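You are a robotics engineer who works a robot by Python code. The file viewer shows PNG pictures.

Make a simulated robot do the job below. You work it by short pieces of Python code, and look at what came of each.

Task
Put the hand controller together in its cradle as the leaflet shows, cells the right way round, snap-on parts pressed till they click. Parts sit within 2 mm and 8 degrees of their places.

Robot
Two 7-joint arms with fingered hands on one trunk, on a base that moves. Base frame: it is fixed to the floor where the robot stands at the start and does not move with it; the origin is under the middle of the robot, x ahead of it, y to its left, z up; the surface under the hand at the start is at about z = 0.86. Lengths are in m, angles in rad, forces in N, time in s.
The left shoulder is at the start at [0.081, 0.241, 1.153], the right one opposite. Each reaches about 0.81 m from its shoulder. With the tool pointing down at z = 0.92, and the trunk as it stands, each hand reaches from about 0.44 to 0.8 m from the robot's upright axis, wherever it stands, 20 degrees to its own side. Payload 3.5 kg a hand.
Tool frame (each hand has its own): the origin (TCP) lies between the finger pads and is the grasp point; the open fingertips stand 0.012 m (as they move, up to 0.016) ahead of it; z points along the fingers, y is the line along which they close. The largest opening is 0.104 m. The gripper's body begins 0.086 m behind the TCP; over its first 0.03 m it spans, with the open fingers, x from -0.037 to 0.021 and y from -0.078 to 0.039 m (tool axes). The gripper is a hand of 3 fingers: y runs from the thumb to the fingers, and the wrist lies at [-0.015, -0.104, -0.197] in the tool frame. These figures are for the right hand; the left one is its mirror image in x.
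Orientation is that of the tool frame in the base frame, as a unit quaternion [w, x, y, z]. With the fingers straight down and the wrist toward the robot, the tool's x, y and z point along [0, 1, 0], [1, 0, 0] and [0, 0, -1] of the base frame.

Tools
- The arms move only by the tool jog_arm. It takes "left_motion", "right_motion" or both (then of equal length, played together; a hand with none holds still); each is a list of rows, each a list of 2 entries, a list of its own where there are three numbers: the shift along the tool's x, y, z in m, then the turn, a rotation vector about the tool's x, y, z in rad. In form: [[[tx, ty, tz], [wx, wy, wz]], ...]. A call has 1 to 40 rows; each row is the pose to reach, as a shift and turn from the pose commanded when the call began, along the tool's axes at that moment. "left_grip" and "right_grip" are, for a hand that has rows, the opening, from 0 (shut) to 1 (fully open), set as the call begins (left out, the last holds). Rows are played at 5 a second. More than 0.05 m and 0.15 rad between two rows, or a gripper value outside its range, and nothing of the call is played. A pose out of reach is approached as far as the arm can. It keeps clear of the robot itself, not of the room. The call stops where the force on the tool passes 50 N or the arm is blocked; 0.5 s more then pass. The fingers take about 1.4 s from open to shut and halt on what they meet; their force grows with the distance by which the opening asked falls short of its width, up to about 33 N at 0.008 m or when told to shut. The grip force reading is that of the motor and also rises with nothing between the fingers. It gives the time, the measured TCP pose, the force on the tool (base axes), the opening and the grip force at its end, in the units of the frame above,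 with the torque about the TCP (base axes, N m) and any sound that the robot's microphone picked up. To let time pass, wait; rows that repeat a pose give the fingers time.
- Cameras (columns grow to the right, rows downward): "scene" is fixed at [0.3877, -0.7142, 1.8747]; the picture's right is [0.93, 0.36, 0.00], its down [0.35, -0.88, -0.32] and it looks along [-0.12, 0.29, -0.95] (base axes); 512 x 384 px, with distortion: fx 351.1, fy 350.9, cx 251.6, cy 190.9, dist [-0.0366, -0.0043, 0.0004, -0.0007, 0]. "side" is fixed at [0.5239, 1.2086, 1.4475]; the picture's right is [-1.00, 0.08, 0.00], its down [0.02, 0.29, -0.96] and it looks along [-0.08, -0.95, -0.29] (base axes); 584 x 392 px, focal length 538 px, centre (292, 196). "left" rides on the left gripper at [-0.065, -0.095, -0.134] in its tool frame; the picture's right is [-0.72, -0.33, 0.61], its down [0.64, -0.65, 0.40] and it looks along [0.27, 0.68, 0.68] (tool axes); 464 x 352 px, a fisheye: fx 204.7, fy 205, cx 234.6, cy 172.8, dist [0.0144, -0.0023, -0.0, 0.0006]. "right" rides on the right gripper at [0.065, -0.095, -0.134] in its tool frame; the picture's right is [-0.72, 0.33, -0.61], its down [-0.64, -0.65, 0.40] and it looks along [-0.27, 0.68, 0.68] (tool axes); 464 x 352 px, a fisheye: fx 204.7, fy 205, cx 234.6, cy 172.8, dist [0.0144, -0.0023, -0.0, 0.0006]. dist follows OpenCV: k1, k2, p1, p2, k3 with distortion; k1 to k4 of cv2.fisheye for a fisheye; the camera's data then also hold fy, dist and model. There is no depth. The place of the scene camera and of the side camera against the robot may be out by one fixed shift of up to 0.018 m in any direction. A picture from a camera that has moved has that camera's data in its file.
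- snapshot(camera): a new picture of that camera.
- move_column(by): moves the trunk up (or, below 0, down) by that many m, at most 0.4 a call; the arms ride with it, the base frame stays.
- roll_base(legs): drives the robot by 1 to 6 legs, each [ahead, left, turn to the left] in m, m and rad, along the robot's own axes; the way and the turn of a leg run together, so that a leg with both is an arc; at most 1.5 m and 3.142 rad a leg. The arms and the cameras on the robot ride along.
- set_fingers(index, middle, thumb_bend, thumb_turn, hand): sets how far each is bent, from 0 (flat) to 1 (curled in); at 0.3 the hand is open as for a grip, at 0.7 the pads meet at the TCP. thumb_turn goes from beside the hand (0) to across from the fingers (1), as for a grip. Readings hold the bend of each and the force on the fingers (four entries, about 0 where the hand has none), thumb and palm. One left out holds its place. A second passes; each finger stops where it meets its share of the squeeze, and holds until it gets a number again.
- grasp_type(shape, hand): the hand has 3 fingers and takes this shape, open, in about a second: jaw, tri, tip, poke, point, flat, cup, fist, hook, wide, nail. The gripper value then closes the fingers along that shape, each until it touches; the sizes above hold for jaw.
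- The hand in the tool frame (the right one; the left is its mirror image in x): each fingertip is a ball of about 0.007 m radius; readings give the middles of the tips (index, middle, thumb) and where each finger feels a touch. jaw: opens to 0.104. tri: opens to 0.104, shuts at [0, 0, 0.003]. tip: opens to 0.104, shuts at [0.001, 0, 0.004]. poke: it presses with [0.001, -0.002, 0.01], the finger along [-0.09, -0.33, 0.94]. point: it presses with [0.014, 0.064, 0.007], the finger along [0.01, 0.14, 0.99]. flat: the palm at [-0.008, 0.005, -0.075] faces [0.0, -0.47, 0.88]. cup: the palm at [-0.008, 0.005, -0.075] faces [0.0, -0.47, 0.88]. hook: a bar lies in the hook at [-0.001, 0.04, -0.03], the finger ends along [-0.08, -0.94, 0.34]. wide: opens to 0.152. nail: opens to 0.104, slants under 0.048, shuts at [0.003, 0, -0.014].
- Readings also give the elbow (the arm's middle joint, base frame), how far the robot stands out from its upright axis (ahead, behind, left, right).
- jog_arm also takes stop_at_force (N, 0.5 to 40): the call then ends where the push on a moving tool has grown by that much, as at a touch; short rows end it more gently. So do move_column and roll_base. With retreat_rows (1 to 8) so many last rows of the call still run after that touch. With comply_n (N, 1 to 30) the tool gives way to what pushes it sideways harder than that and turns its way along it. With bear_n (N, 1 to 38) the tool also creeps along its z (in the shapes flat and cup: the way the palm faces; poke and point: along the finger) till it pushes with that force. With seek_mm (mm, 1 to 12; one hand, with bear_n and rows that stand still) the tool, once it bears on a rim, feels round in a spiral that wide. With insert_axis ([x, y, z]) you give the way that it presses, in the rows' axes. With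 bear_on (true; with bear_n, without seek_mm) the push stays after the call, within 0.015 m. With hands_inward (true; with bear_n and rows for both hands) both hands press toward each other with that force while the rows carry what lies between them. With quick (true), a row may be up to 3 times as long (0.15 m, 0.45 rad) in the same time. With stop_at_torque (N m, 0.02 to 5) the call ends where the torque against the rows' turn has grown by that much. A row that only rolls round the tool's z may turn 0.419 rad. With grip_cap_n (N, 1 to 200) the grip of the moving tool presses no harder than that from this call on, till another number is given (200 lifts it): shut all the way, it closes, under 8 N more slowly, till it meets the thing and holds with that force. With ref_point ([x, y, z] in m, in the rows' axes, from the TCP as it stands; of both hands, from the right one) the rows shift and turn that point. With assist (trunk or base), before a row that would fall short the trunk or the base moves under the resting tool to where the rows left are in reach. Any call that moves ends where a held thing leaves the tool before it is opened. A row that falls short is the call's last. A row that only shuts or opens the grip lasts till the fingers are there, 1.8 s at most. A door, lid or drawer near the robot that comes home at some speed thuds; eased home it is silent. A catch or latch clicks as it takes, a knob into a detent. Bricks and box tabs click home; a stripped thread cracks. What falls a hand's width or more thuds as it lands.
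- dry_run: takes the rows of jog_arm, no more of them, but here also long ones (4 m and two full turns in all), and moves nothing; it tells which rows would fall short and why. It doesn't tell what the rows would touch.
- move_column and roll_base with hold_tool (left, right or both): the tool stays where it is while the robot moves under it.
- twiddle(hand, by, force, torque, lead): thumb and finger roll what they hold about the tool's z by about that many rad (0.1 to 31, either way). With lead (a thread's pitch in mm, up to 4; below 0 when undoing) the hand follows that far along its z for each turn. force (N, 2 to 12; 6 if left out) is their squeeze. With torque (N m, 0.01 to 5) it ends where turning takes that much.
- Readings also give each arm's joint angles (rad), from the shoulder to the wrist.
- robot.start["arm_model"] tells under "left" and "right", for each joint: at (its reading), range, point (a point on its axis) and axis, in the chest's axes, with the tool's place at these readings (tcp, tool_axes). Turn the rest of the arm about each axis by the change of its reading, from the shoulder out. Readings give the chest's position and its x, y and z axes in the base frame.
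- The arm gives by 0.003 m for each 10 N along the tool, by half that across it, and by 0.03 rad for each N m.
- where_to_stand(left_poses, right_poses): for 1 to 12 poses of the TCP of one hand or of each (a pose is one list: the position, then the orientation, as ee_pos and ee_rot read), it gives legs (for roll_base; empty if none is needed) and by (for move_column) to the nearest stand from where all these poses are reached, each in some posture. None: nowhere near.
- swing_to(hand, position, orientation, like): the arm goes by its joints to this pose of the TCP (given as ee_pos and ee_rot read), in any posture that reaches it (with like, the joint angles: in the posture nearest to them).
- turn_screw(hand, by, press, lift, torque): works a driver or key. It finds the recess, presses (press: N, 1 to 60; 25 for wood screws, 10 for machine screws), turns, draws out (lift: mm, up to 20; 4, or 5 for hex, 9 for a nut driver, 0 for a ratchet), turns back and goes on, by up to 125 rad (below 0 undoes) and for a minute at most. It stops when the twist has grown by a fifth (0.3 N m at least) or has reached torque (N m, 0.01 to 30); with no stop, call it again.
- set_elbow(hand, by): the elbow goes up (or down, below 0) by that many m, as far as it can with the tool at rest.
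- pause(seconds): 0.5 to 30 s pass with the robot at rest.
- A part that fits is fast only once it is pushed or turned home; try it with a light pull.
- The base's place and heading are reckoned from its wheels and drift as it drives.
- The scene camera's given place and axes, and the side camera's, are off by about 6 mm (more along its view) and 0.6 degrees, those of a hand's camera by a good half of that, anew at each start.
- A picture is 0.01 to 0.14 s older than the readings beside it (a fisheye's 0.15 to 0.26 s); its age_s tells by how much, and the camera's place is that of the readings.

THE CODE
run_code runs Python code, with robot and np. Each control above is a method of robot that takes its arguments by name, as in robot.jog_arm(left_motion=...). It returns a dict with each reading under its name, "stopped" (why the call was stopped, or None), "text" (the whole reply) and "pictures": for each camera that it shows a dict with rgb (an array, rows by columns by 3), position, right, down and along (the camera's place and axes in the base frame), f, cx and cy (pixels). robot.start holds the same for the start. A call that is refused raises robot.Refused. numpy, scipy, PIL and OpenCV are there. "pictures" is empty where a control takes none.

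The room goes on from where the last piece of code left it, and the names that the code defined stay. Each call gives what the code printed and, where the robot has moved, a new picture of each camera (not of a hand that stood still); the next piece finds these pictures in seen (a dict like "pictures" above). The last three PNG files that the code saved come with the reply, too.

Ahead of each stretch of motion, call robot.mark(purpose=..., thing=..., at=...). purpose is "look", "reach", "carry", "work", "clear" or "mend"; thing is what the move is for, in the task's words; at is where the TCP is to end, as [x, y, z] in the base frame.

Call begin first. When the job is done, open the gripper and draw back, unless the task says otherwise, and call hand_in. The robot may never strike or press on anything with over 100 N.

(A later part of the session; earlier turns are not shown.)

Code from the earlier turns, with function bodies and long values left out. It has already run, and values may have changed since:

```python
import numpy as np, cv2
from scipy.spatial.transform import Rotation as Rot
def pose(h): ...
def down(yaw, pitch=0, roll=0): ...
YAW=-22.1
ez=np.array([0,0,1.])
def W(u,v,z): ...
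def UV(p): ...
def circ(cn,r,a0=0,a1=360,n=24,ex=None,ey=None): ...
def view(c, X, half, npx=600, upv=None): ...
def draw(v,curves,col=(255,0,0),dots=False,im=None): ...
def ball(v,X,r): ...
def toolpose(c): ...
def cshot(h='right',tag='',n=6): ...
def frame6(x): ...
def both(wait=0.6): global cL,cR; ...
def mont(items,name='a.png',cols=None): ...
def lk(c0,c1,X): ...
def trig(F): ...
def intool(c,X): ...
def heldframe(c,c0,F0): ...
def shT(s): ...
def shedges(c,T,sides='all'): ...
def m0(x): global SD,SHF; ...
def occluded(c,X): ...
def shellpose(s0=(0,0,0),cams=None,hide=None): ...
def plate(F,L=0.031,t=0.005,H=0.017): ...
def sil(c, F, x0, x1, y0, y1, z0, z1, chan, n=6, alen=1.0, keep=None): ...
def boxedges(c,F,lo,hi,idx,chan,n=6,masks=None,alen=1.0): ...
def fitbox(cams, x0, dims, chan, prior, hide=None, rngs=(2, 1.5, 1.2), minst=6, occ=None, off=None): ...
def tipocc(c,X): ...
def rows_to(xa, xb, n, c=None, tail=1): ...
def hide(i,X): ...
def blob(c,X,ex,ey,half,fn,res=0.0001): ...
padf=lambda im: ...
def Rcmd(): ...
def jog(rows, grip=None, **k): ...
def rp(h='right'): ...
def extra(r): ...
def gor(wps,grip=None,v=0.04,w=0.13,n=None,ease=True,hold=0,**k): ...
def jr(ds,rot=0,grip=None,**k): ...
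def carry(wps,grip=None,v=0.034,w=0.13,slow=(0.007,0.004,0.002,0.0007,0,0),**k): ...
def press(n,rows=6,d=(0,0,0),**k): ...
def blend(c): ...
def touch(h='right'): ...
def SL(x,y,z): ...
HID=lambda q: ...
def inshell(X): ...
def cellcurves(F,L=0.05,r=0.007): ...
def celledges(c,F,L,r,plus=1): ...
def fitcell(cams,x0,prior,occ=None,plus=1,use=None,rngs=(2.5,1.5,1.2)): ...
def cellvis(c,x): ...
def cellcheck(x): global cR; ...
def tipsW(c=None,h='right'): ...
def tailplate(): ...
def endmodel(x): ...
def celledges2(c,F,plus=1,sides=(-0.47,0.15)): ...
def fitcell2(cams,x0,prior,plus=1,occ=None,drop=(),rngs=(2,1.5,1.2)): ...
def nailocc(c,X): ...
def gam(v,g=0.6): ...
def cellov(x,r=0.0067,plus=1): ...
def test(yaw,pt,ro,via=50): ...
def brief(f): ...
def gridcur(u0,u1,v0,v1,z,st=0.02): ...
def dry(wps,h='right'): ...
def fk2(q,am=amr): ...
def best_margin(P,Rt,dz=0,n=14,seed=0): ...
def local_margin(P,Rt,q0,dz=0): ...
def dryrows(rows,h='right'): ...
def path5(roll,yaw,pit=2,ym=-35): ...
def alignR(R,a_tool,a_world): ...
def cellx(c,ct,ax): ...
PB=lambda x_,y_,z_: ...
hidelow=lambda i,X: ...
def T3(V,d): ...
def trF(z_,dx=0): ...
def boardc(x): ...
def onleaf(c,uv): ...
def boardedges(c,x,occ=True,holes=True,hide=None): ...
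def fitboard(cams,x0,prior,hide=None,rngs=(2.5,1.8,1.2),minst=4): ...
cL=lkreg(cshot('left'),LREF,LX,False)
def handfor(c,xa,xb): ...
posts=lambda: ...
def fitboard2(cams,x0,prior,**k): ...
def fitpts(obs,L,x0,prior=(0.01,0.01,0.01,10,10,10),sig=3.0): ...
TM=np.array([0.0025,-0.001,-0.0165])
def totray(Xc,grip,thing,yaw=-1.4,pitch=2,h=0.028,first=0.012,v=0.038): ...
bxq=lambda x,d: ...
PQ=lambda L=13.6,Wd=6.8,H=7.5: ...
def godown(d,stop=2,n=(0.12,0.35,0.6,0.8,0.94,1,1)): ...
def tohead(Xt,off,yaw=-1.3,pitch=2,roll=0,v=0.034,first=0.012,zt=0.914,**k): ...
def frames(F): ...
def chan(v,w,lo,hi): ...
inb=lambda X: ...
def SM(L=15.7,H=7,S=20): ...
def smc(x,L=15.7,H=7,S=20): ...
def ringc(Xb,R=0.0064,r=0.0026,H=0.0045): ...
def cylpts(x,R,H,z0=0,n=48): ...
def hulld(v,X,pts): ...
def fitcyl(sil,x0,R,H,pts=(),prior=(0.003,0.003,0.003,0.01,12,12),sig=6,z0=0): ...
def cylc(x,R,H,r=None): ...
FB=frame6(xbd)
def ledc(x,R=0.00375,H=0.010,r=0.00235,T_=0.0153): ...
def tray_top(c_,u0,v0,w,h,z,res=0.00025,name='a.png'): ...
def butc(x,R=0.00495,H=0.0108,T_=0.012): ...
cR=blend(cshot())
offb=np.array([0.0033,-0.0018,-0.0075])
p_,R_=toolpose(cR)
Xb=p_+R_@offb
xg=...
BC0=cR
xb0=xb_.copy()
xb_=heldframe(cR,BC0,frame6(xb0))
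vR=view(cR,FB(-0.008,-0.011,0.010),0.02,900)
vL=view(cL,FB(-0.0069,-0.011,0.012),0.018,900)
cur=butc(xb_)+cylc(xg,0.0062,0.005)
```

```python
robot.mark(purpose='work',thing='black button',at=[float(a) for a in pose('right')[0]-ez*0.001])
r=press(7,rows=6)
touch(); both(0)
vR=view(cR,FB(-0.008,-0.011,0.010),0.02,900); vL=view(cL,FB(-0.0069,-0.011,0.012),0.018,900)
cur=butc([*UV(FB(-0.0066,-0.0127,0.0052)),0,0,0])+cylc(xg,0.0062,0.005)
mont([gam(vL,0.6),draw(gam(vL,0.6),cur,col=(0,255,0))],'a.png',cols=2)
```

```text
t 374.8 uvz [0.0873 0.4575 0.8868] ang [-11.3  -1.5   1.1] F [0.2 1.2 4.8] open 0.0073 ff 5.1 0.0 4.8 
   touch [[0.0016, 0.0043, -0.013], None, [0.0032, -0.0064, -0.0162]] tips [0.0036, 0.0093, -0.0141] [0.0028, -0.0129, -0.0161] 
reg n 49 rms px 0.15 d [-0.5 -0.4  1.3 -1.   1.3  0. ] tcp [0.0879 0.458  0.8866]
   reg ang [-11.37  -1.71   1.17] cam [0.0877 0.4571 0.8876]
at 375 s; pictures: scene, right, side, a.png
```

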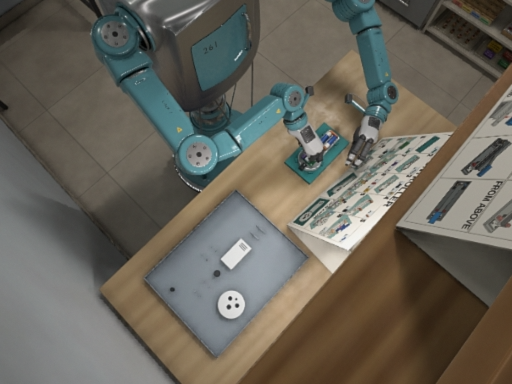

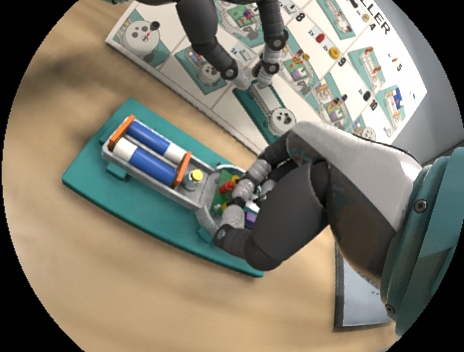

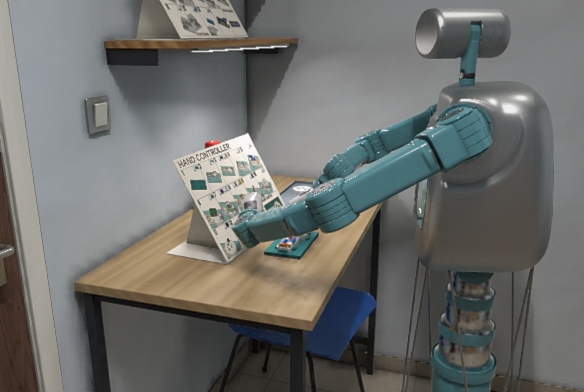

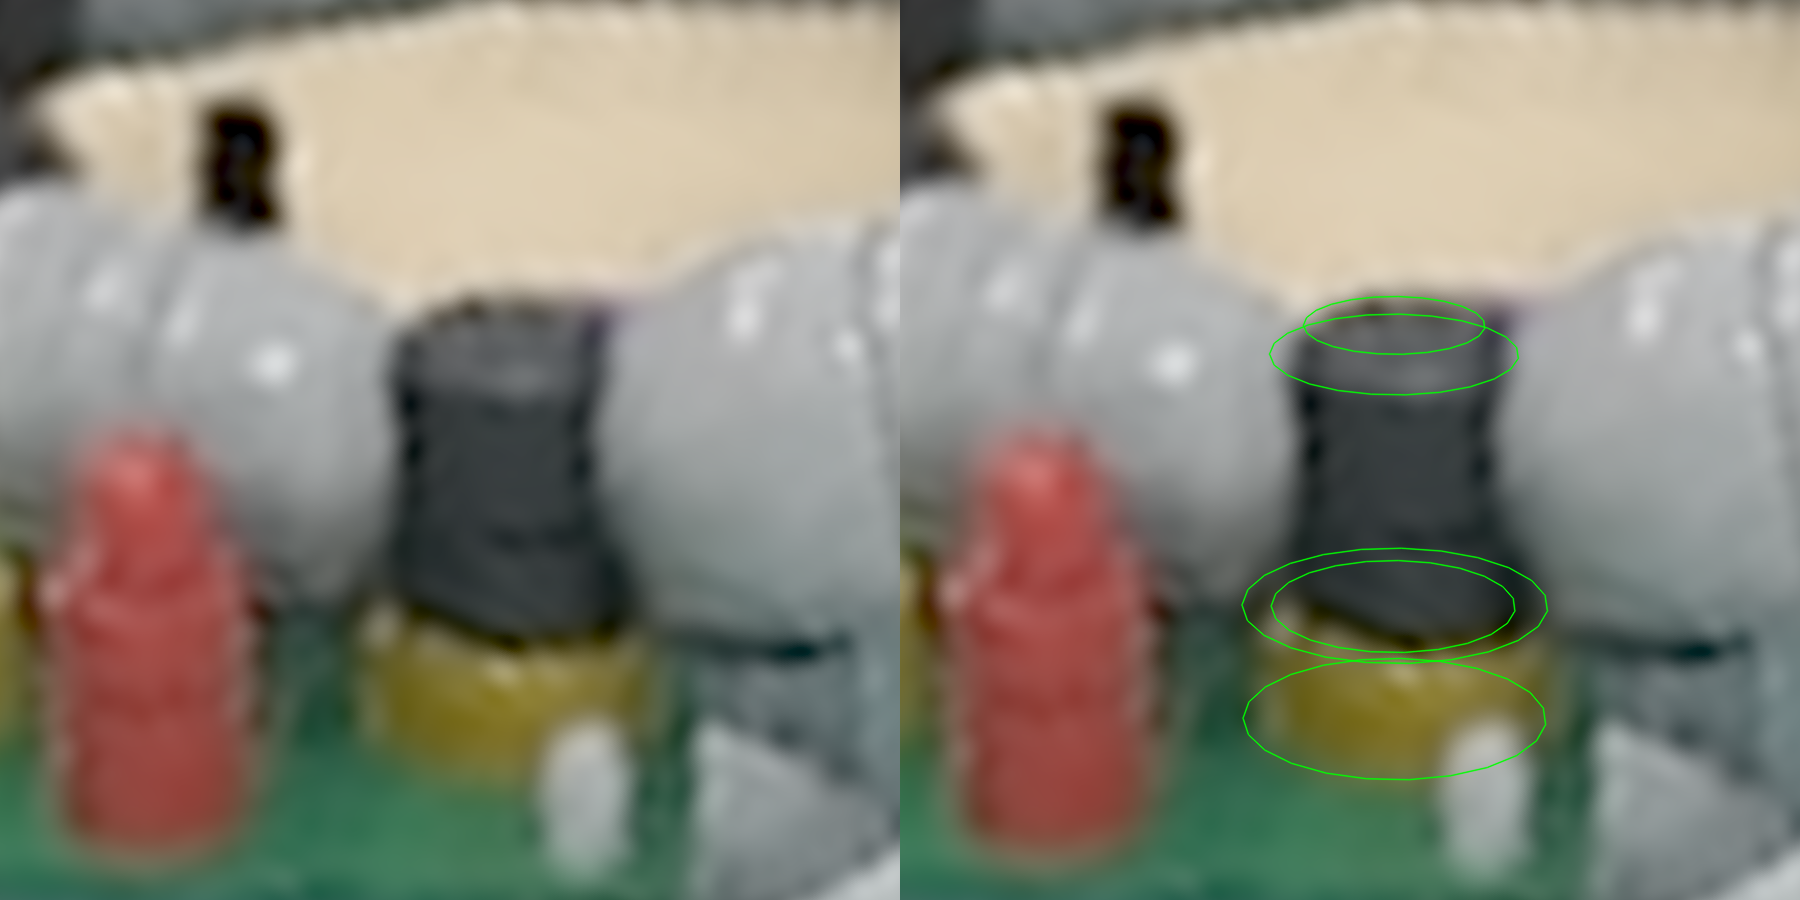

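```python
robot.mark(purpose='clear',thing='black button',at=[float(a) for a in pose('right')[0]+ez*0.018])
r=jr([(0,0,0.002),(0,0,0.004),(0,0,0.009),(0,0,0.016),(0,0,0.021)],grip=0.15)
XB2=W(0.6385,0.4355,0.8677+0.0150)
r=totray(XB2,0.16,'black button',yaw=0,pitch=0,h=0.022,first=0.008)
cR=blend(cshot()); BH2=cR
tw=tipsW(cR); print([UV(t).round(4) for t in tw]); p_,R_=toolpose(cR); print(UV(p_+R_@TM))
v=view(cR,W(0.6385,0.4376,0.880),0.03,900)
cL=cshot('left'); 
mont([draw(gam(v,0.7),butc([0.6385,0.4376,0.8677,0,0,0]),col=(0,255,0)),gam(view(cL,FB(-0.008,0.0,0.009),0.025,900),0.7)],'a.png',cols=2)
```

```text
t 376.2 uvz [0.087  0.4561 0.905 ] ang [-11.4  -1.6   1. ] F [ 0.8  0.5 -0.4] open 0.0158 ff 0.0 0.1 0.0 
t 381.0 uvz [0.6408 0.4372 0.8879] ang [ 0.1  0.3 -0. ] F [-0.9  0.8 -0.2] open 0.0169 ff 0.0 0.1 0.1 
[array([0.6381, 0.4528, 0.9043]), array([0.6497, 0.4329, 0.9377]), array([0.6378, 0.4204, 0.9046])]
[0.6387 0.4359 0.9045]
at 381 s; pictures: scene, right, side, a.png
```

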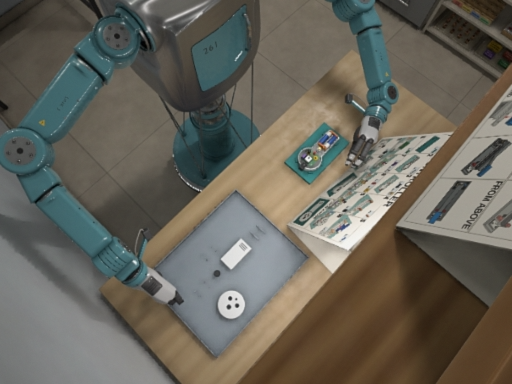

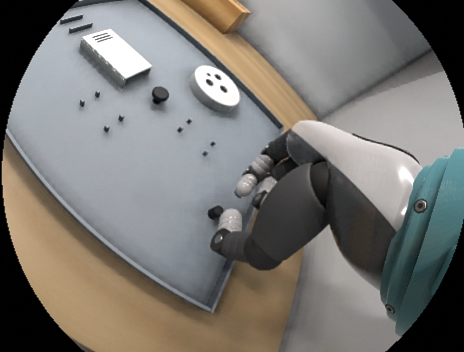

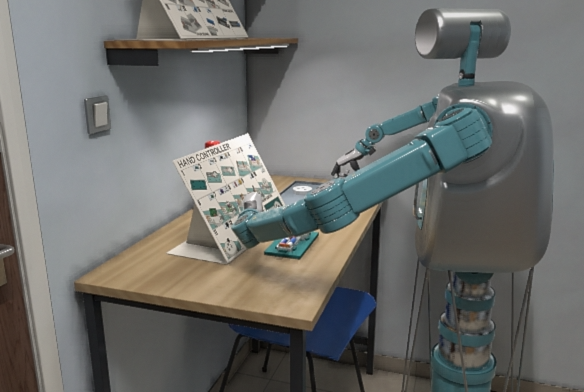

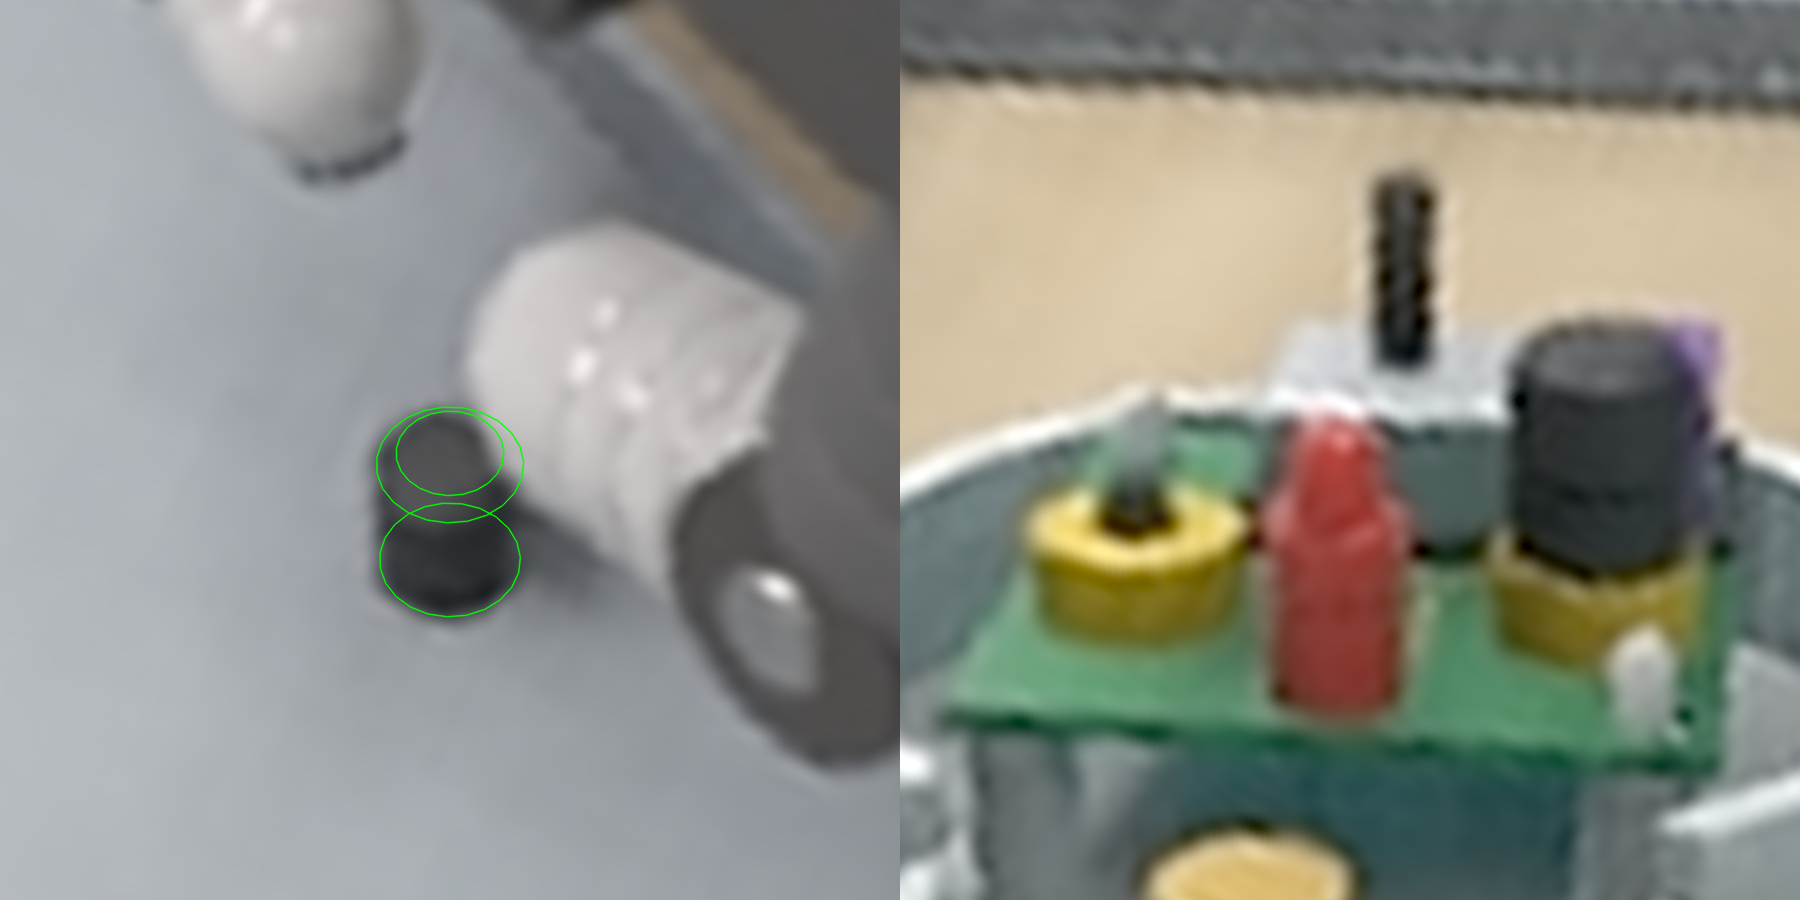

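```python
ub=np.array([0.6381,0.4378]); TB=np.array([0.0031,-0.0015,-0.0165])
pc,Rc=toolpose(cR); Rn=down(YAW+0,-5,0)
pn_=W(ub[0],ub[1]+0.0010,0.8815)-Rn@TB
p0,R0=pose('right'); dlt=pn_-pc
wps=[(p0+dlt*np.array([1,1,0.45]),Rot.from_matrix(Rn@Rc.T).as_matrix()@R0),(p0+dlt,Rn@Rc.T@R0)]
print(UV(dlt))
r=gor(wps,v=0.006,hold=2,stop_at_force=2)
cR=blend(cshot()); BG2=cR
tw=tipsW(cR); print([UV(t).round(4) for t in tw]); p_,R_=toolpose(cR); print(UV(p_+R_@TB))
v=view(cR,W(ub[0],ub[1],0.878),0.022,1000)
mont([draw(gam(v,0.7),butc([ub[0],ub[1],0.8677,0,0,0])+[ball(v,t,0.007) for t in (tw[0],tw[2])],col=(0,255,0))],'a.png')
```

```text
[-0.0001  0.0019 -0.0231]
t 382.8 uvz [0.6411 0.4391 0.8657] ang [ 0.2 -0.3 -4.8] F [-0.1  0.3 -0.2] open 0.0169 ff 0.1 0.0 0.0 
[array([0.6383, 0.456 , 0.8811]), array([0.6503, 0.439 , 0.9159]), array([0.6381, 0.4238, 0.8841])]
[0.6383 0.4387 0.8828]
at 383 s; pictures: scene, right, side, a.png
```

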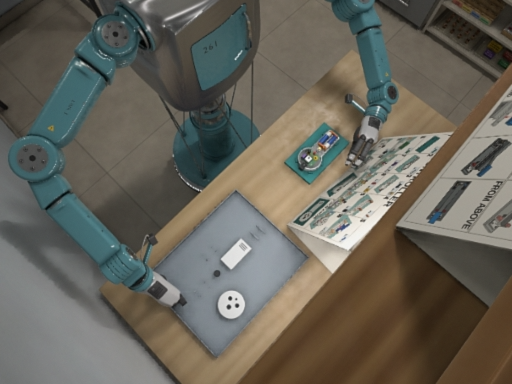

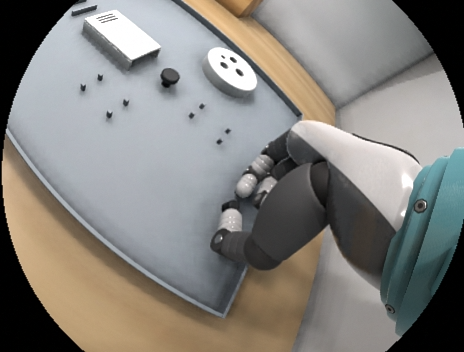

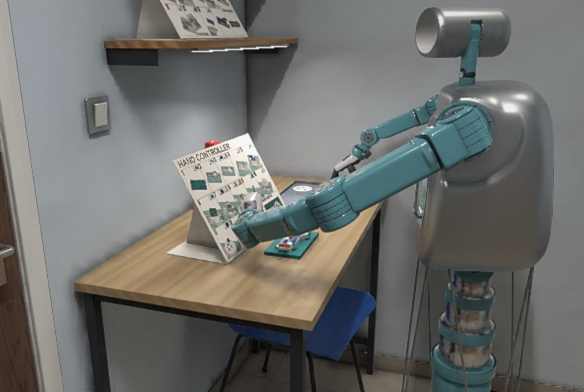

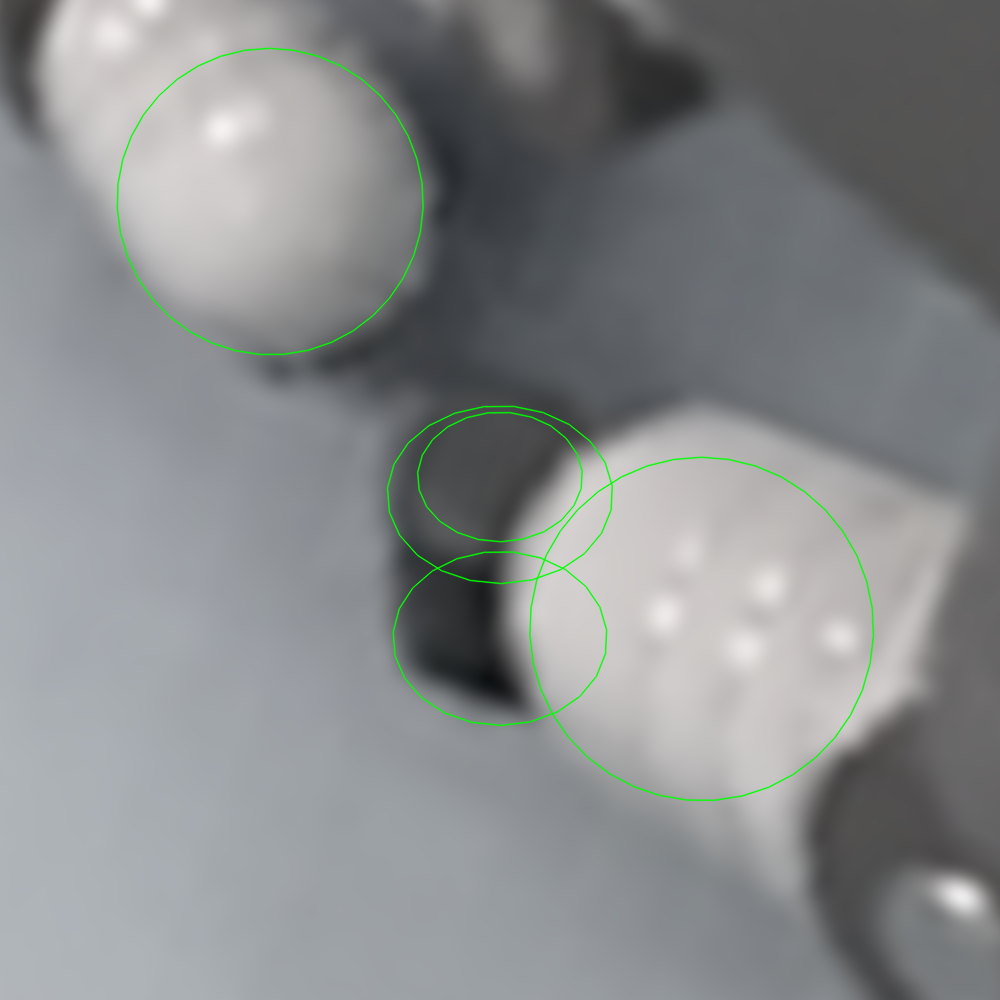

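```python
r=jr([(0,0,-0.0013)]*5,grip=0.0,grip_cap_n=5)
touch()
cR=blend(cshot()); BG2b=cR; p_,R_=toolpose(cR); print(UV(p_+R_@TB))
v=view(cR,W(ub[0],ub[1],0.878),0.018,900)
mont([gam(v,0.7),draw(gam(v,0.7),butc([0.6384,0.4383,0.8677,0,0,0]),col=(0,255,0))],'a.png',cols=2)
```

```text
t 384.3 uvz [0.6425 0.4407 0.8649] ang [ 0.2 -0.2 -4.8] F [0.5 0.  2.1] open 0.006 ff 3.7 0.0 3.5 
   touch [[0.0028, 0.0029, -0.0098], None, [0.0027, -0.0077, -0.0093]] tips [0.0045, 0.0071, -0.0141] [0.0021, -0.0123, -0.0151] 
[0.6395 0.4401 0.8822]
at 384 s; pictures: scene, right, side, a.png
```

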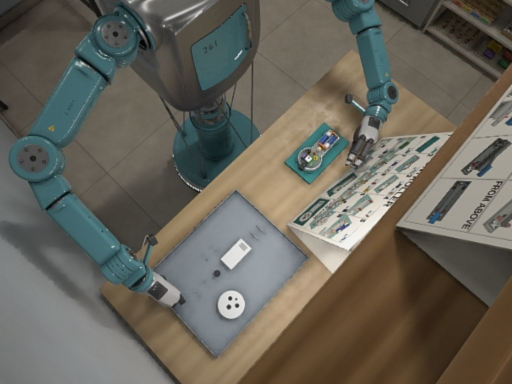

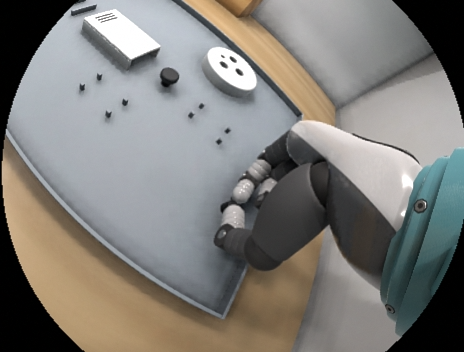

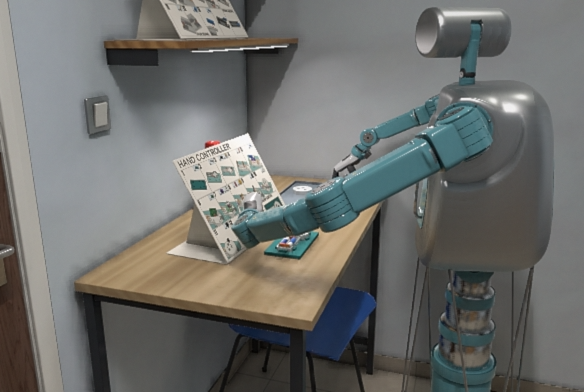

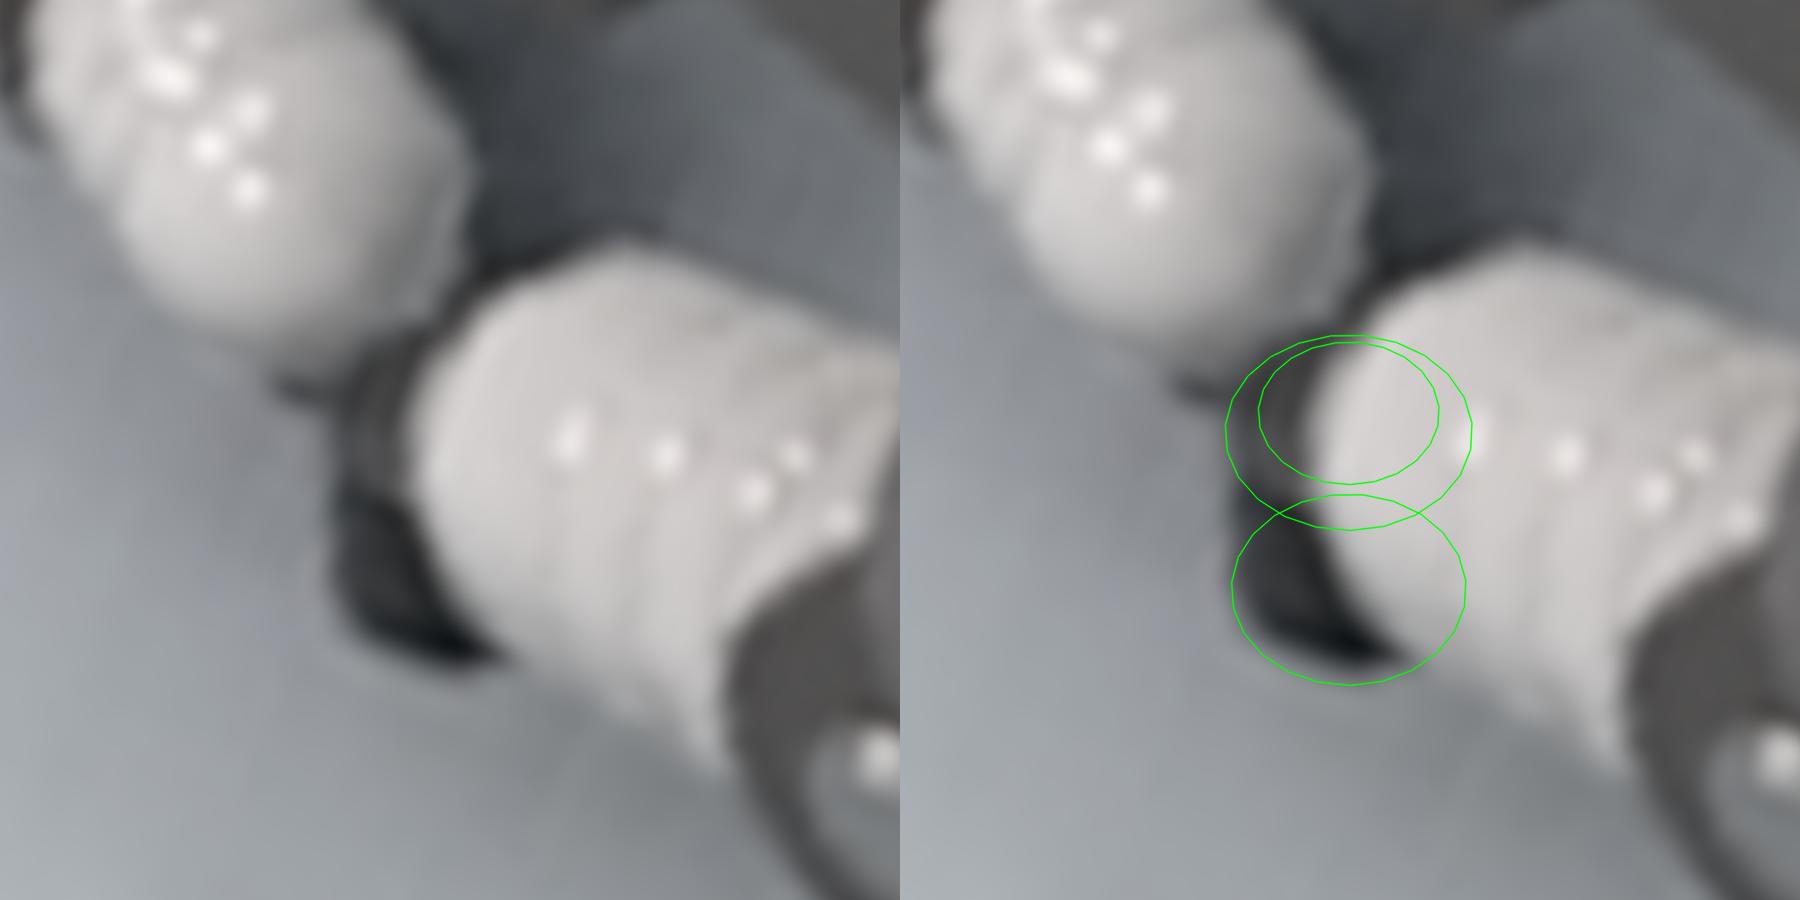

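```python
robot.mark(purpose='carry',thing='black button',at=[float(a) for a in FB(-0.0069,0.0131,0.004)])
r=jr([(0,0,0.0015),(0,0,0.003),(0,0,0.006),(0,0,0.011),(0,0,0.016),(0,0,0.019),(0,0,0.019)])
touch()
cR=blend(cshot()); BG3b=cR
p_,R_=toolpose(cR); offb=intool(BG2b,W(0.6385,0.4385,0.8677)); print(offb); Xb=p_+R_@offb
v=view(cR,Xb+ez*0.008,0.016,900)
mont([gam(v,0.7),draw(gam(v,0.7),butc([*UV(Xb),0,0,0]),col=(0,255,0))],'a.png',cols=2)
```

```text
t 385.9 uvz [0.6437 0.4403 0.8834] ang [-0.  -0.2 -4.8] F [0.6 0.8 0.3] open 0.0059 ff 3.1 0.0 3.2 
   touch [[0.0027, 0.0024, -0.0085], None, [0.0033, -0.0075, -0.0089]] tips [0.0045, 0.0071, -0.0141] [0.0021, -0.0123, -0.0151] 
[ 0.0041 -0.0019 -0.0019]
at 386 s; pictures: scene, right, side, a.png
```

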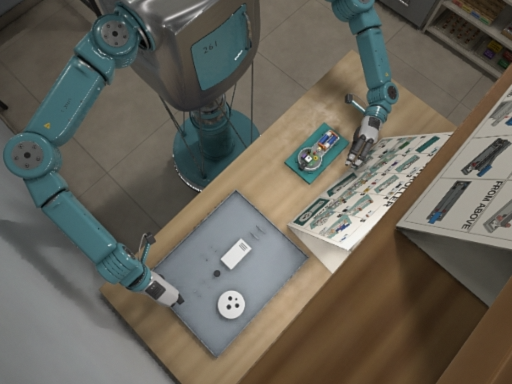

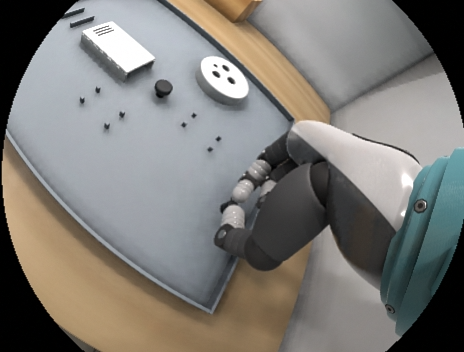

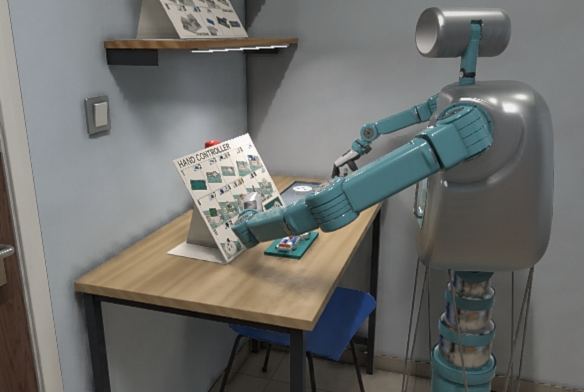

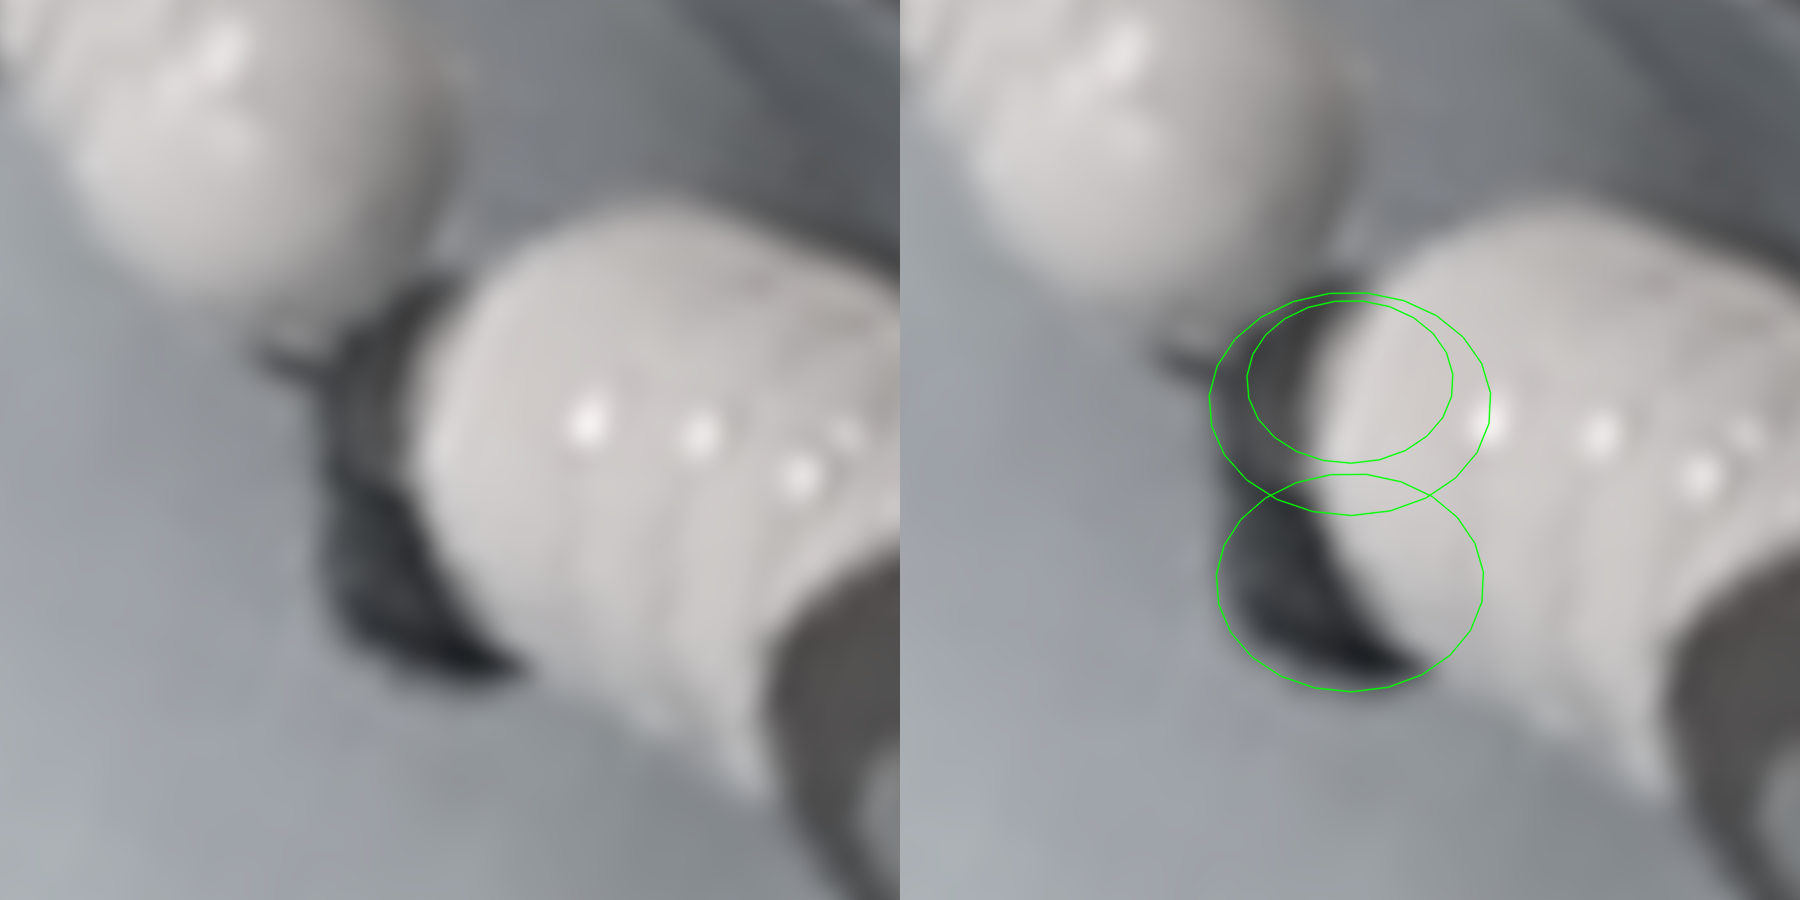

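```python
offb=np.array([0.0038,-0.0022,0.0002])
r=tohead(FB(-0.0072,0.0131,0.013),offb,yaw=6,pitch=-5,roll=0,first=0.010,v=0.032,zt=0.926)
touch(); both(0)
p_,R_=toolpose(cR); Xb=p_+R_@offb; print(inb(Xb))
vR=view(cR,FB(-0.008,0.011,0.012),0.02,900); vL=view(cL,FB(-0.0069,0.011,0.014),0.018,900)
cur=butc([*UV(Xb),0,0,0])+[circ(FB(-0.0069,0.0131,0.0086),0.0019),circ(FB(-0.0069,0.0131,0.005),0.0062)]
mont([gam(vR,0.6),gam(vL,0.6),draw(gam(vR,0.6),cur,col=(0,255,0)),draw(gam(vL,0.6),cur,col=(0,255,0))],'a.png',cols=2)
```

```text
t 391.4 uvz [0.0851 0.4858 0.9017] ang [ 5.9  0.6 -4.8] F [ 0.5 -1.   0. ] open 0.0051 ff 3.8 0.1 3.8 
   touch [[0.0046, 0.0039, -0.0087], None, [0.0043, -0.0071, -0.0073]] tips [0.0045, 0.0071, -0.0141] [0.0022, -0.0134, -0.0143] 
reg n 37 rms px 0.07 d [-0.2 -0.6  0.3 -0.5  1.4 -0.3] tcp [0.0868 0.4857 0.9018]
   reg ang [ 6.01  0.53 -4.86] cam [0.087  0.4852 0.9019]
[-9.5111 12.5737 11.835 ]
at 391 s; pictures: scene, right, side, a.png
```

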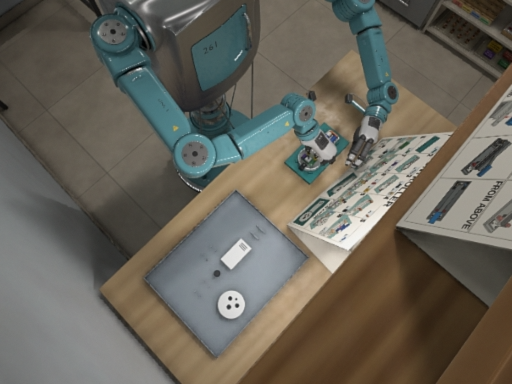

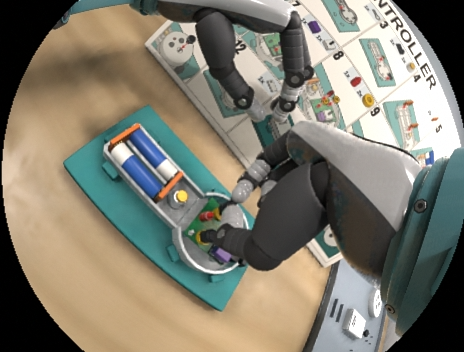

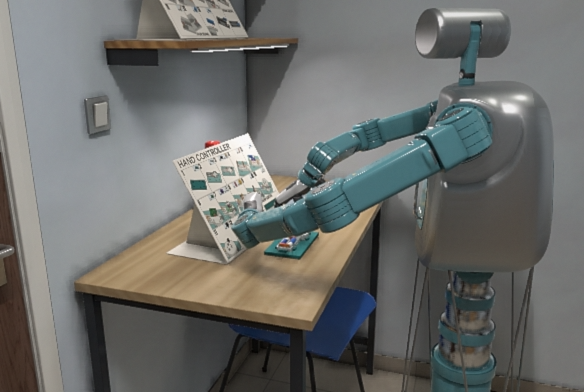

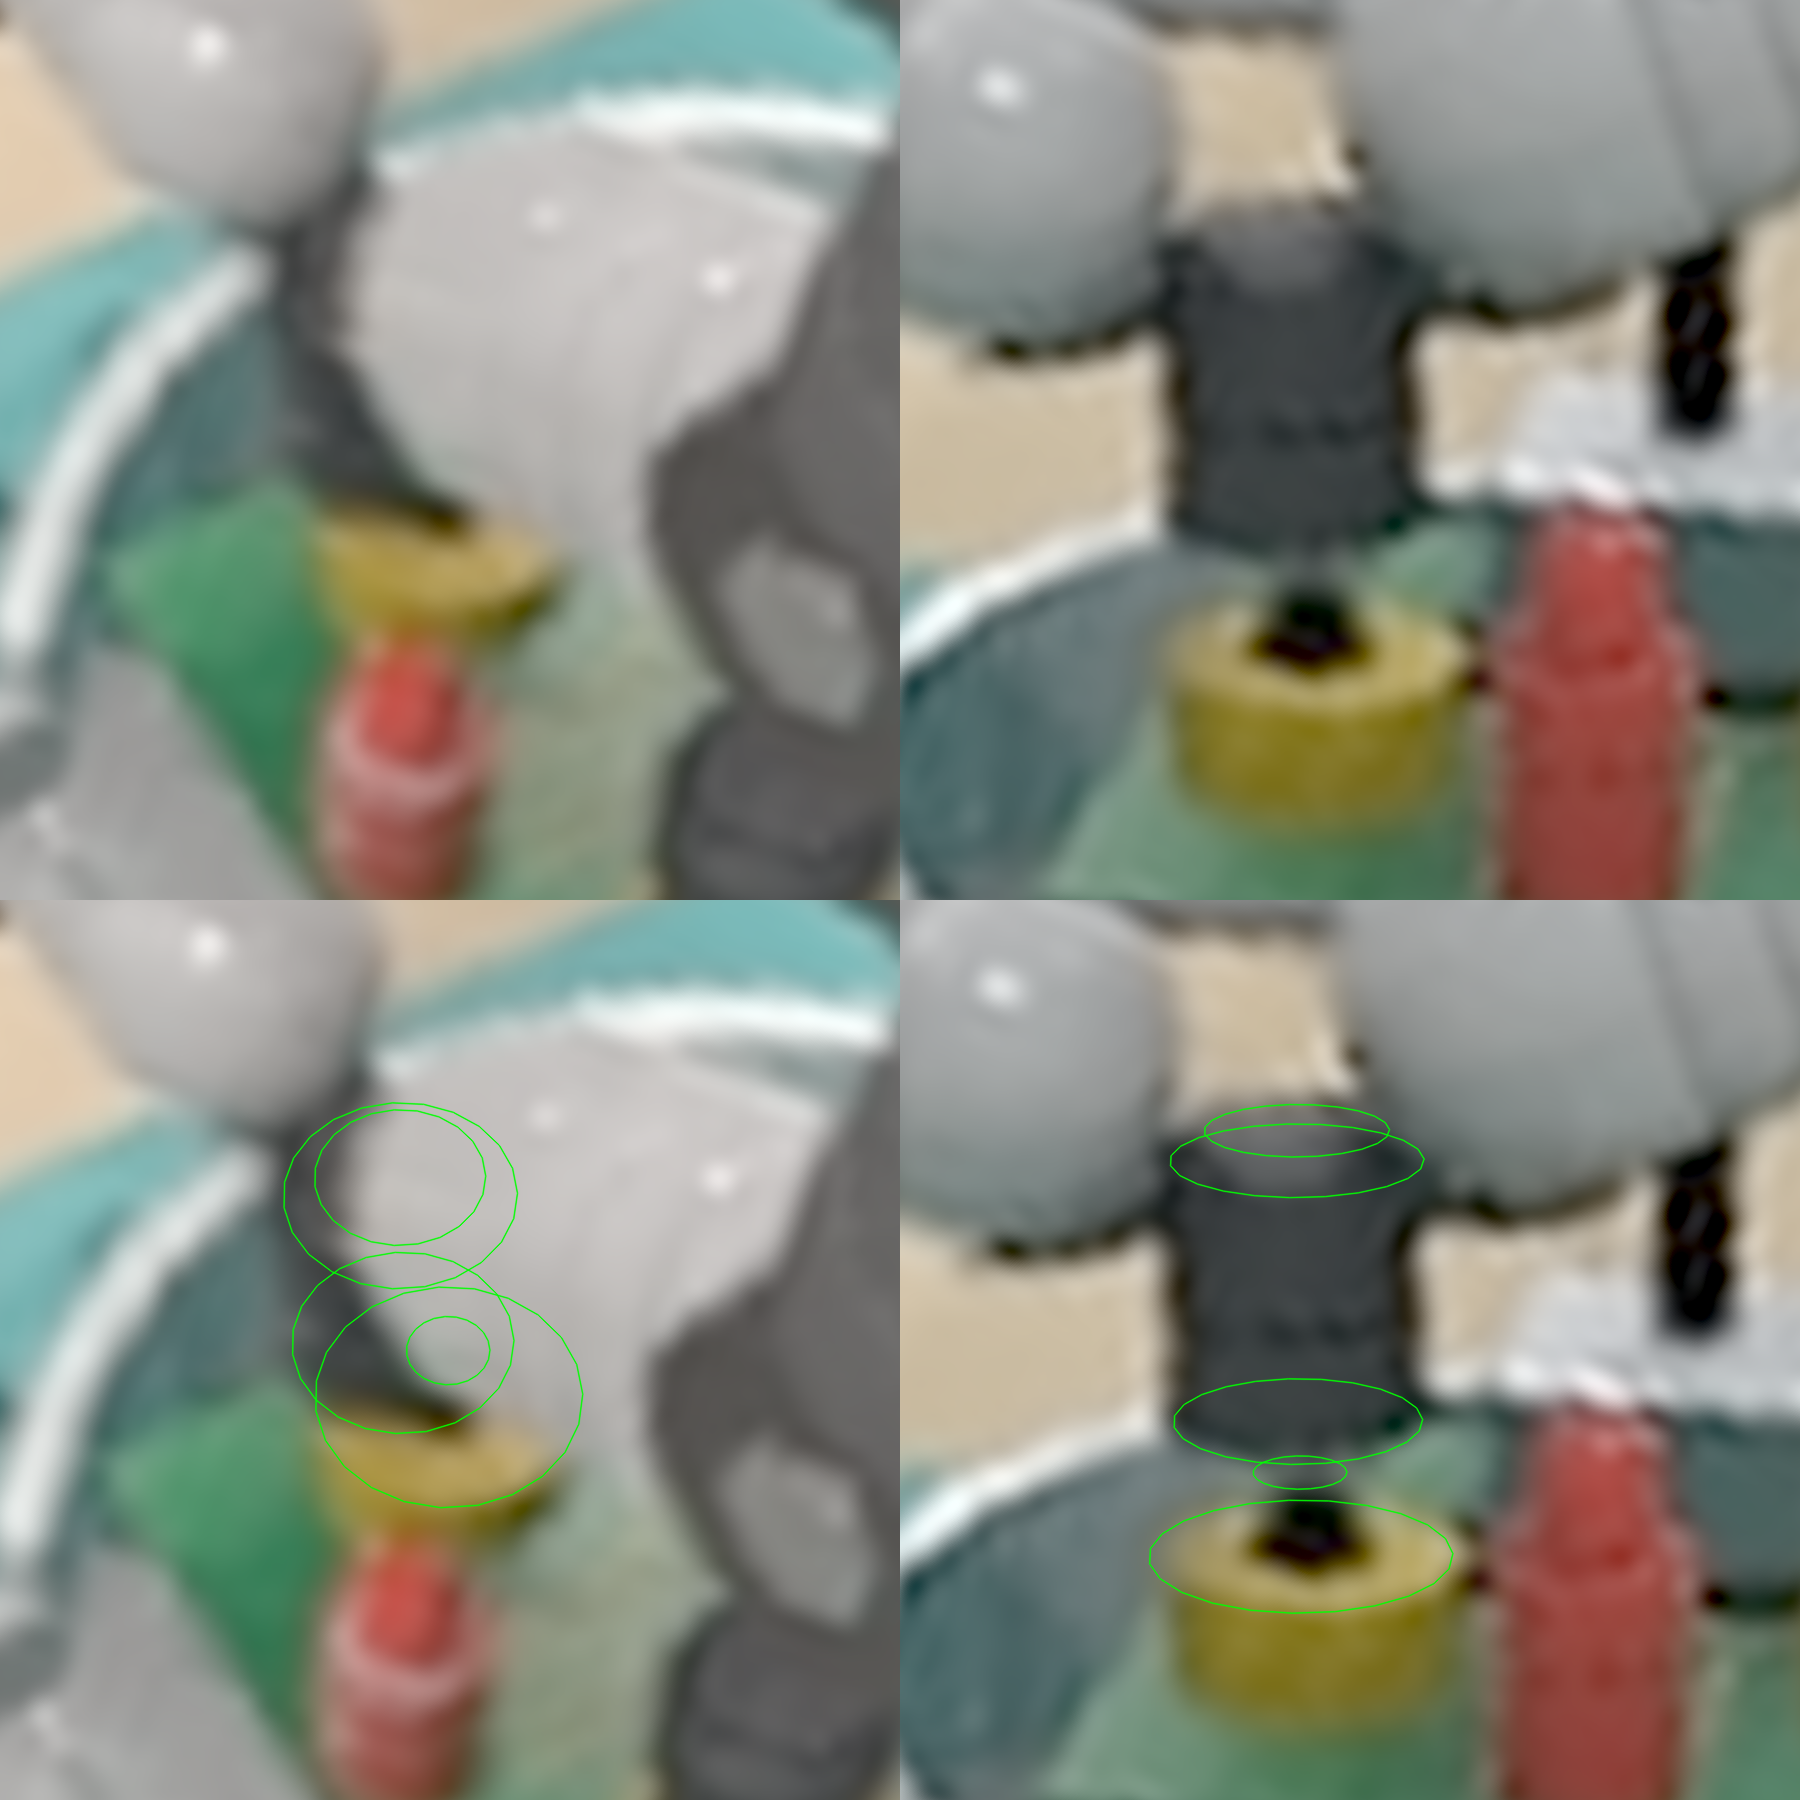

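```python
xb_=fitcyl([(vR,[(275,290),(280,380),(288,440),(320,490),(390,515),(350,185)]),(vL,[(264,360),(266,440),(270,510),(520,360),(520,440),(522,490),(395,558),(330,545)])],[*UV(Xb),0,0,0],0.00495,0.0108,pts=[(vL,(-0.00495,0,0.0108),(392,293)),(vL,(0.0036,0,0.0122),(392,203))],prior=(0.003,0.003,0.003,0.01,4,4))
xg=fitcyl([(vR,[(312,530),(325,600),(440,660),(530,625),(568,560)]),(vL,[(265,660),(270,750),(410,832),(565,660),(560,750)])],[*UV(FB(-0.0069,0.0131,0)),0,0,0],0.0062,0.005,pts=[(vL,(0,0,0.005),(412,648))],prior=(0.003,0.003,0.0005,0.01,0.3,0.3))
cur=butc(xb_)+cylc(xg,0.0062,0.005)
mont([draw(gam(vR,0.6),cur,col=(0,255,0)),draw(gam(vL,0.6),cur,col=(0,255,0))],'a.png',cols=2)
```

```text
cyl fit [ 0.0834  0.4833  0.9023  0.0001 -1.7614 -1.0306] inb [-9.4 12.7 12.3] res [0, -5, -4, 4, 8, -14, 0, -1, 0, -4, -2, -3, -3, 5, -30, -2, 11, -15]
cyl fit [ 0.0854  0.483   0.8904  0.     -0.0143  0.0151] inb [-7.4 12.6  0.4] res [-1, 2, 13, 18, 10, 7, 11, -7, -2, 2, -1, 2]
at 391 s; pictures: a.png
```

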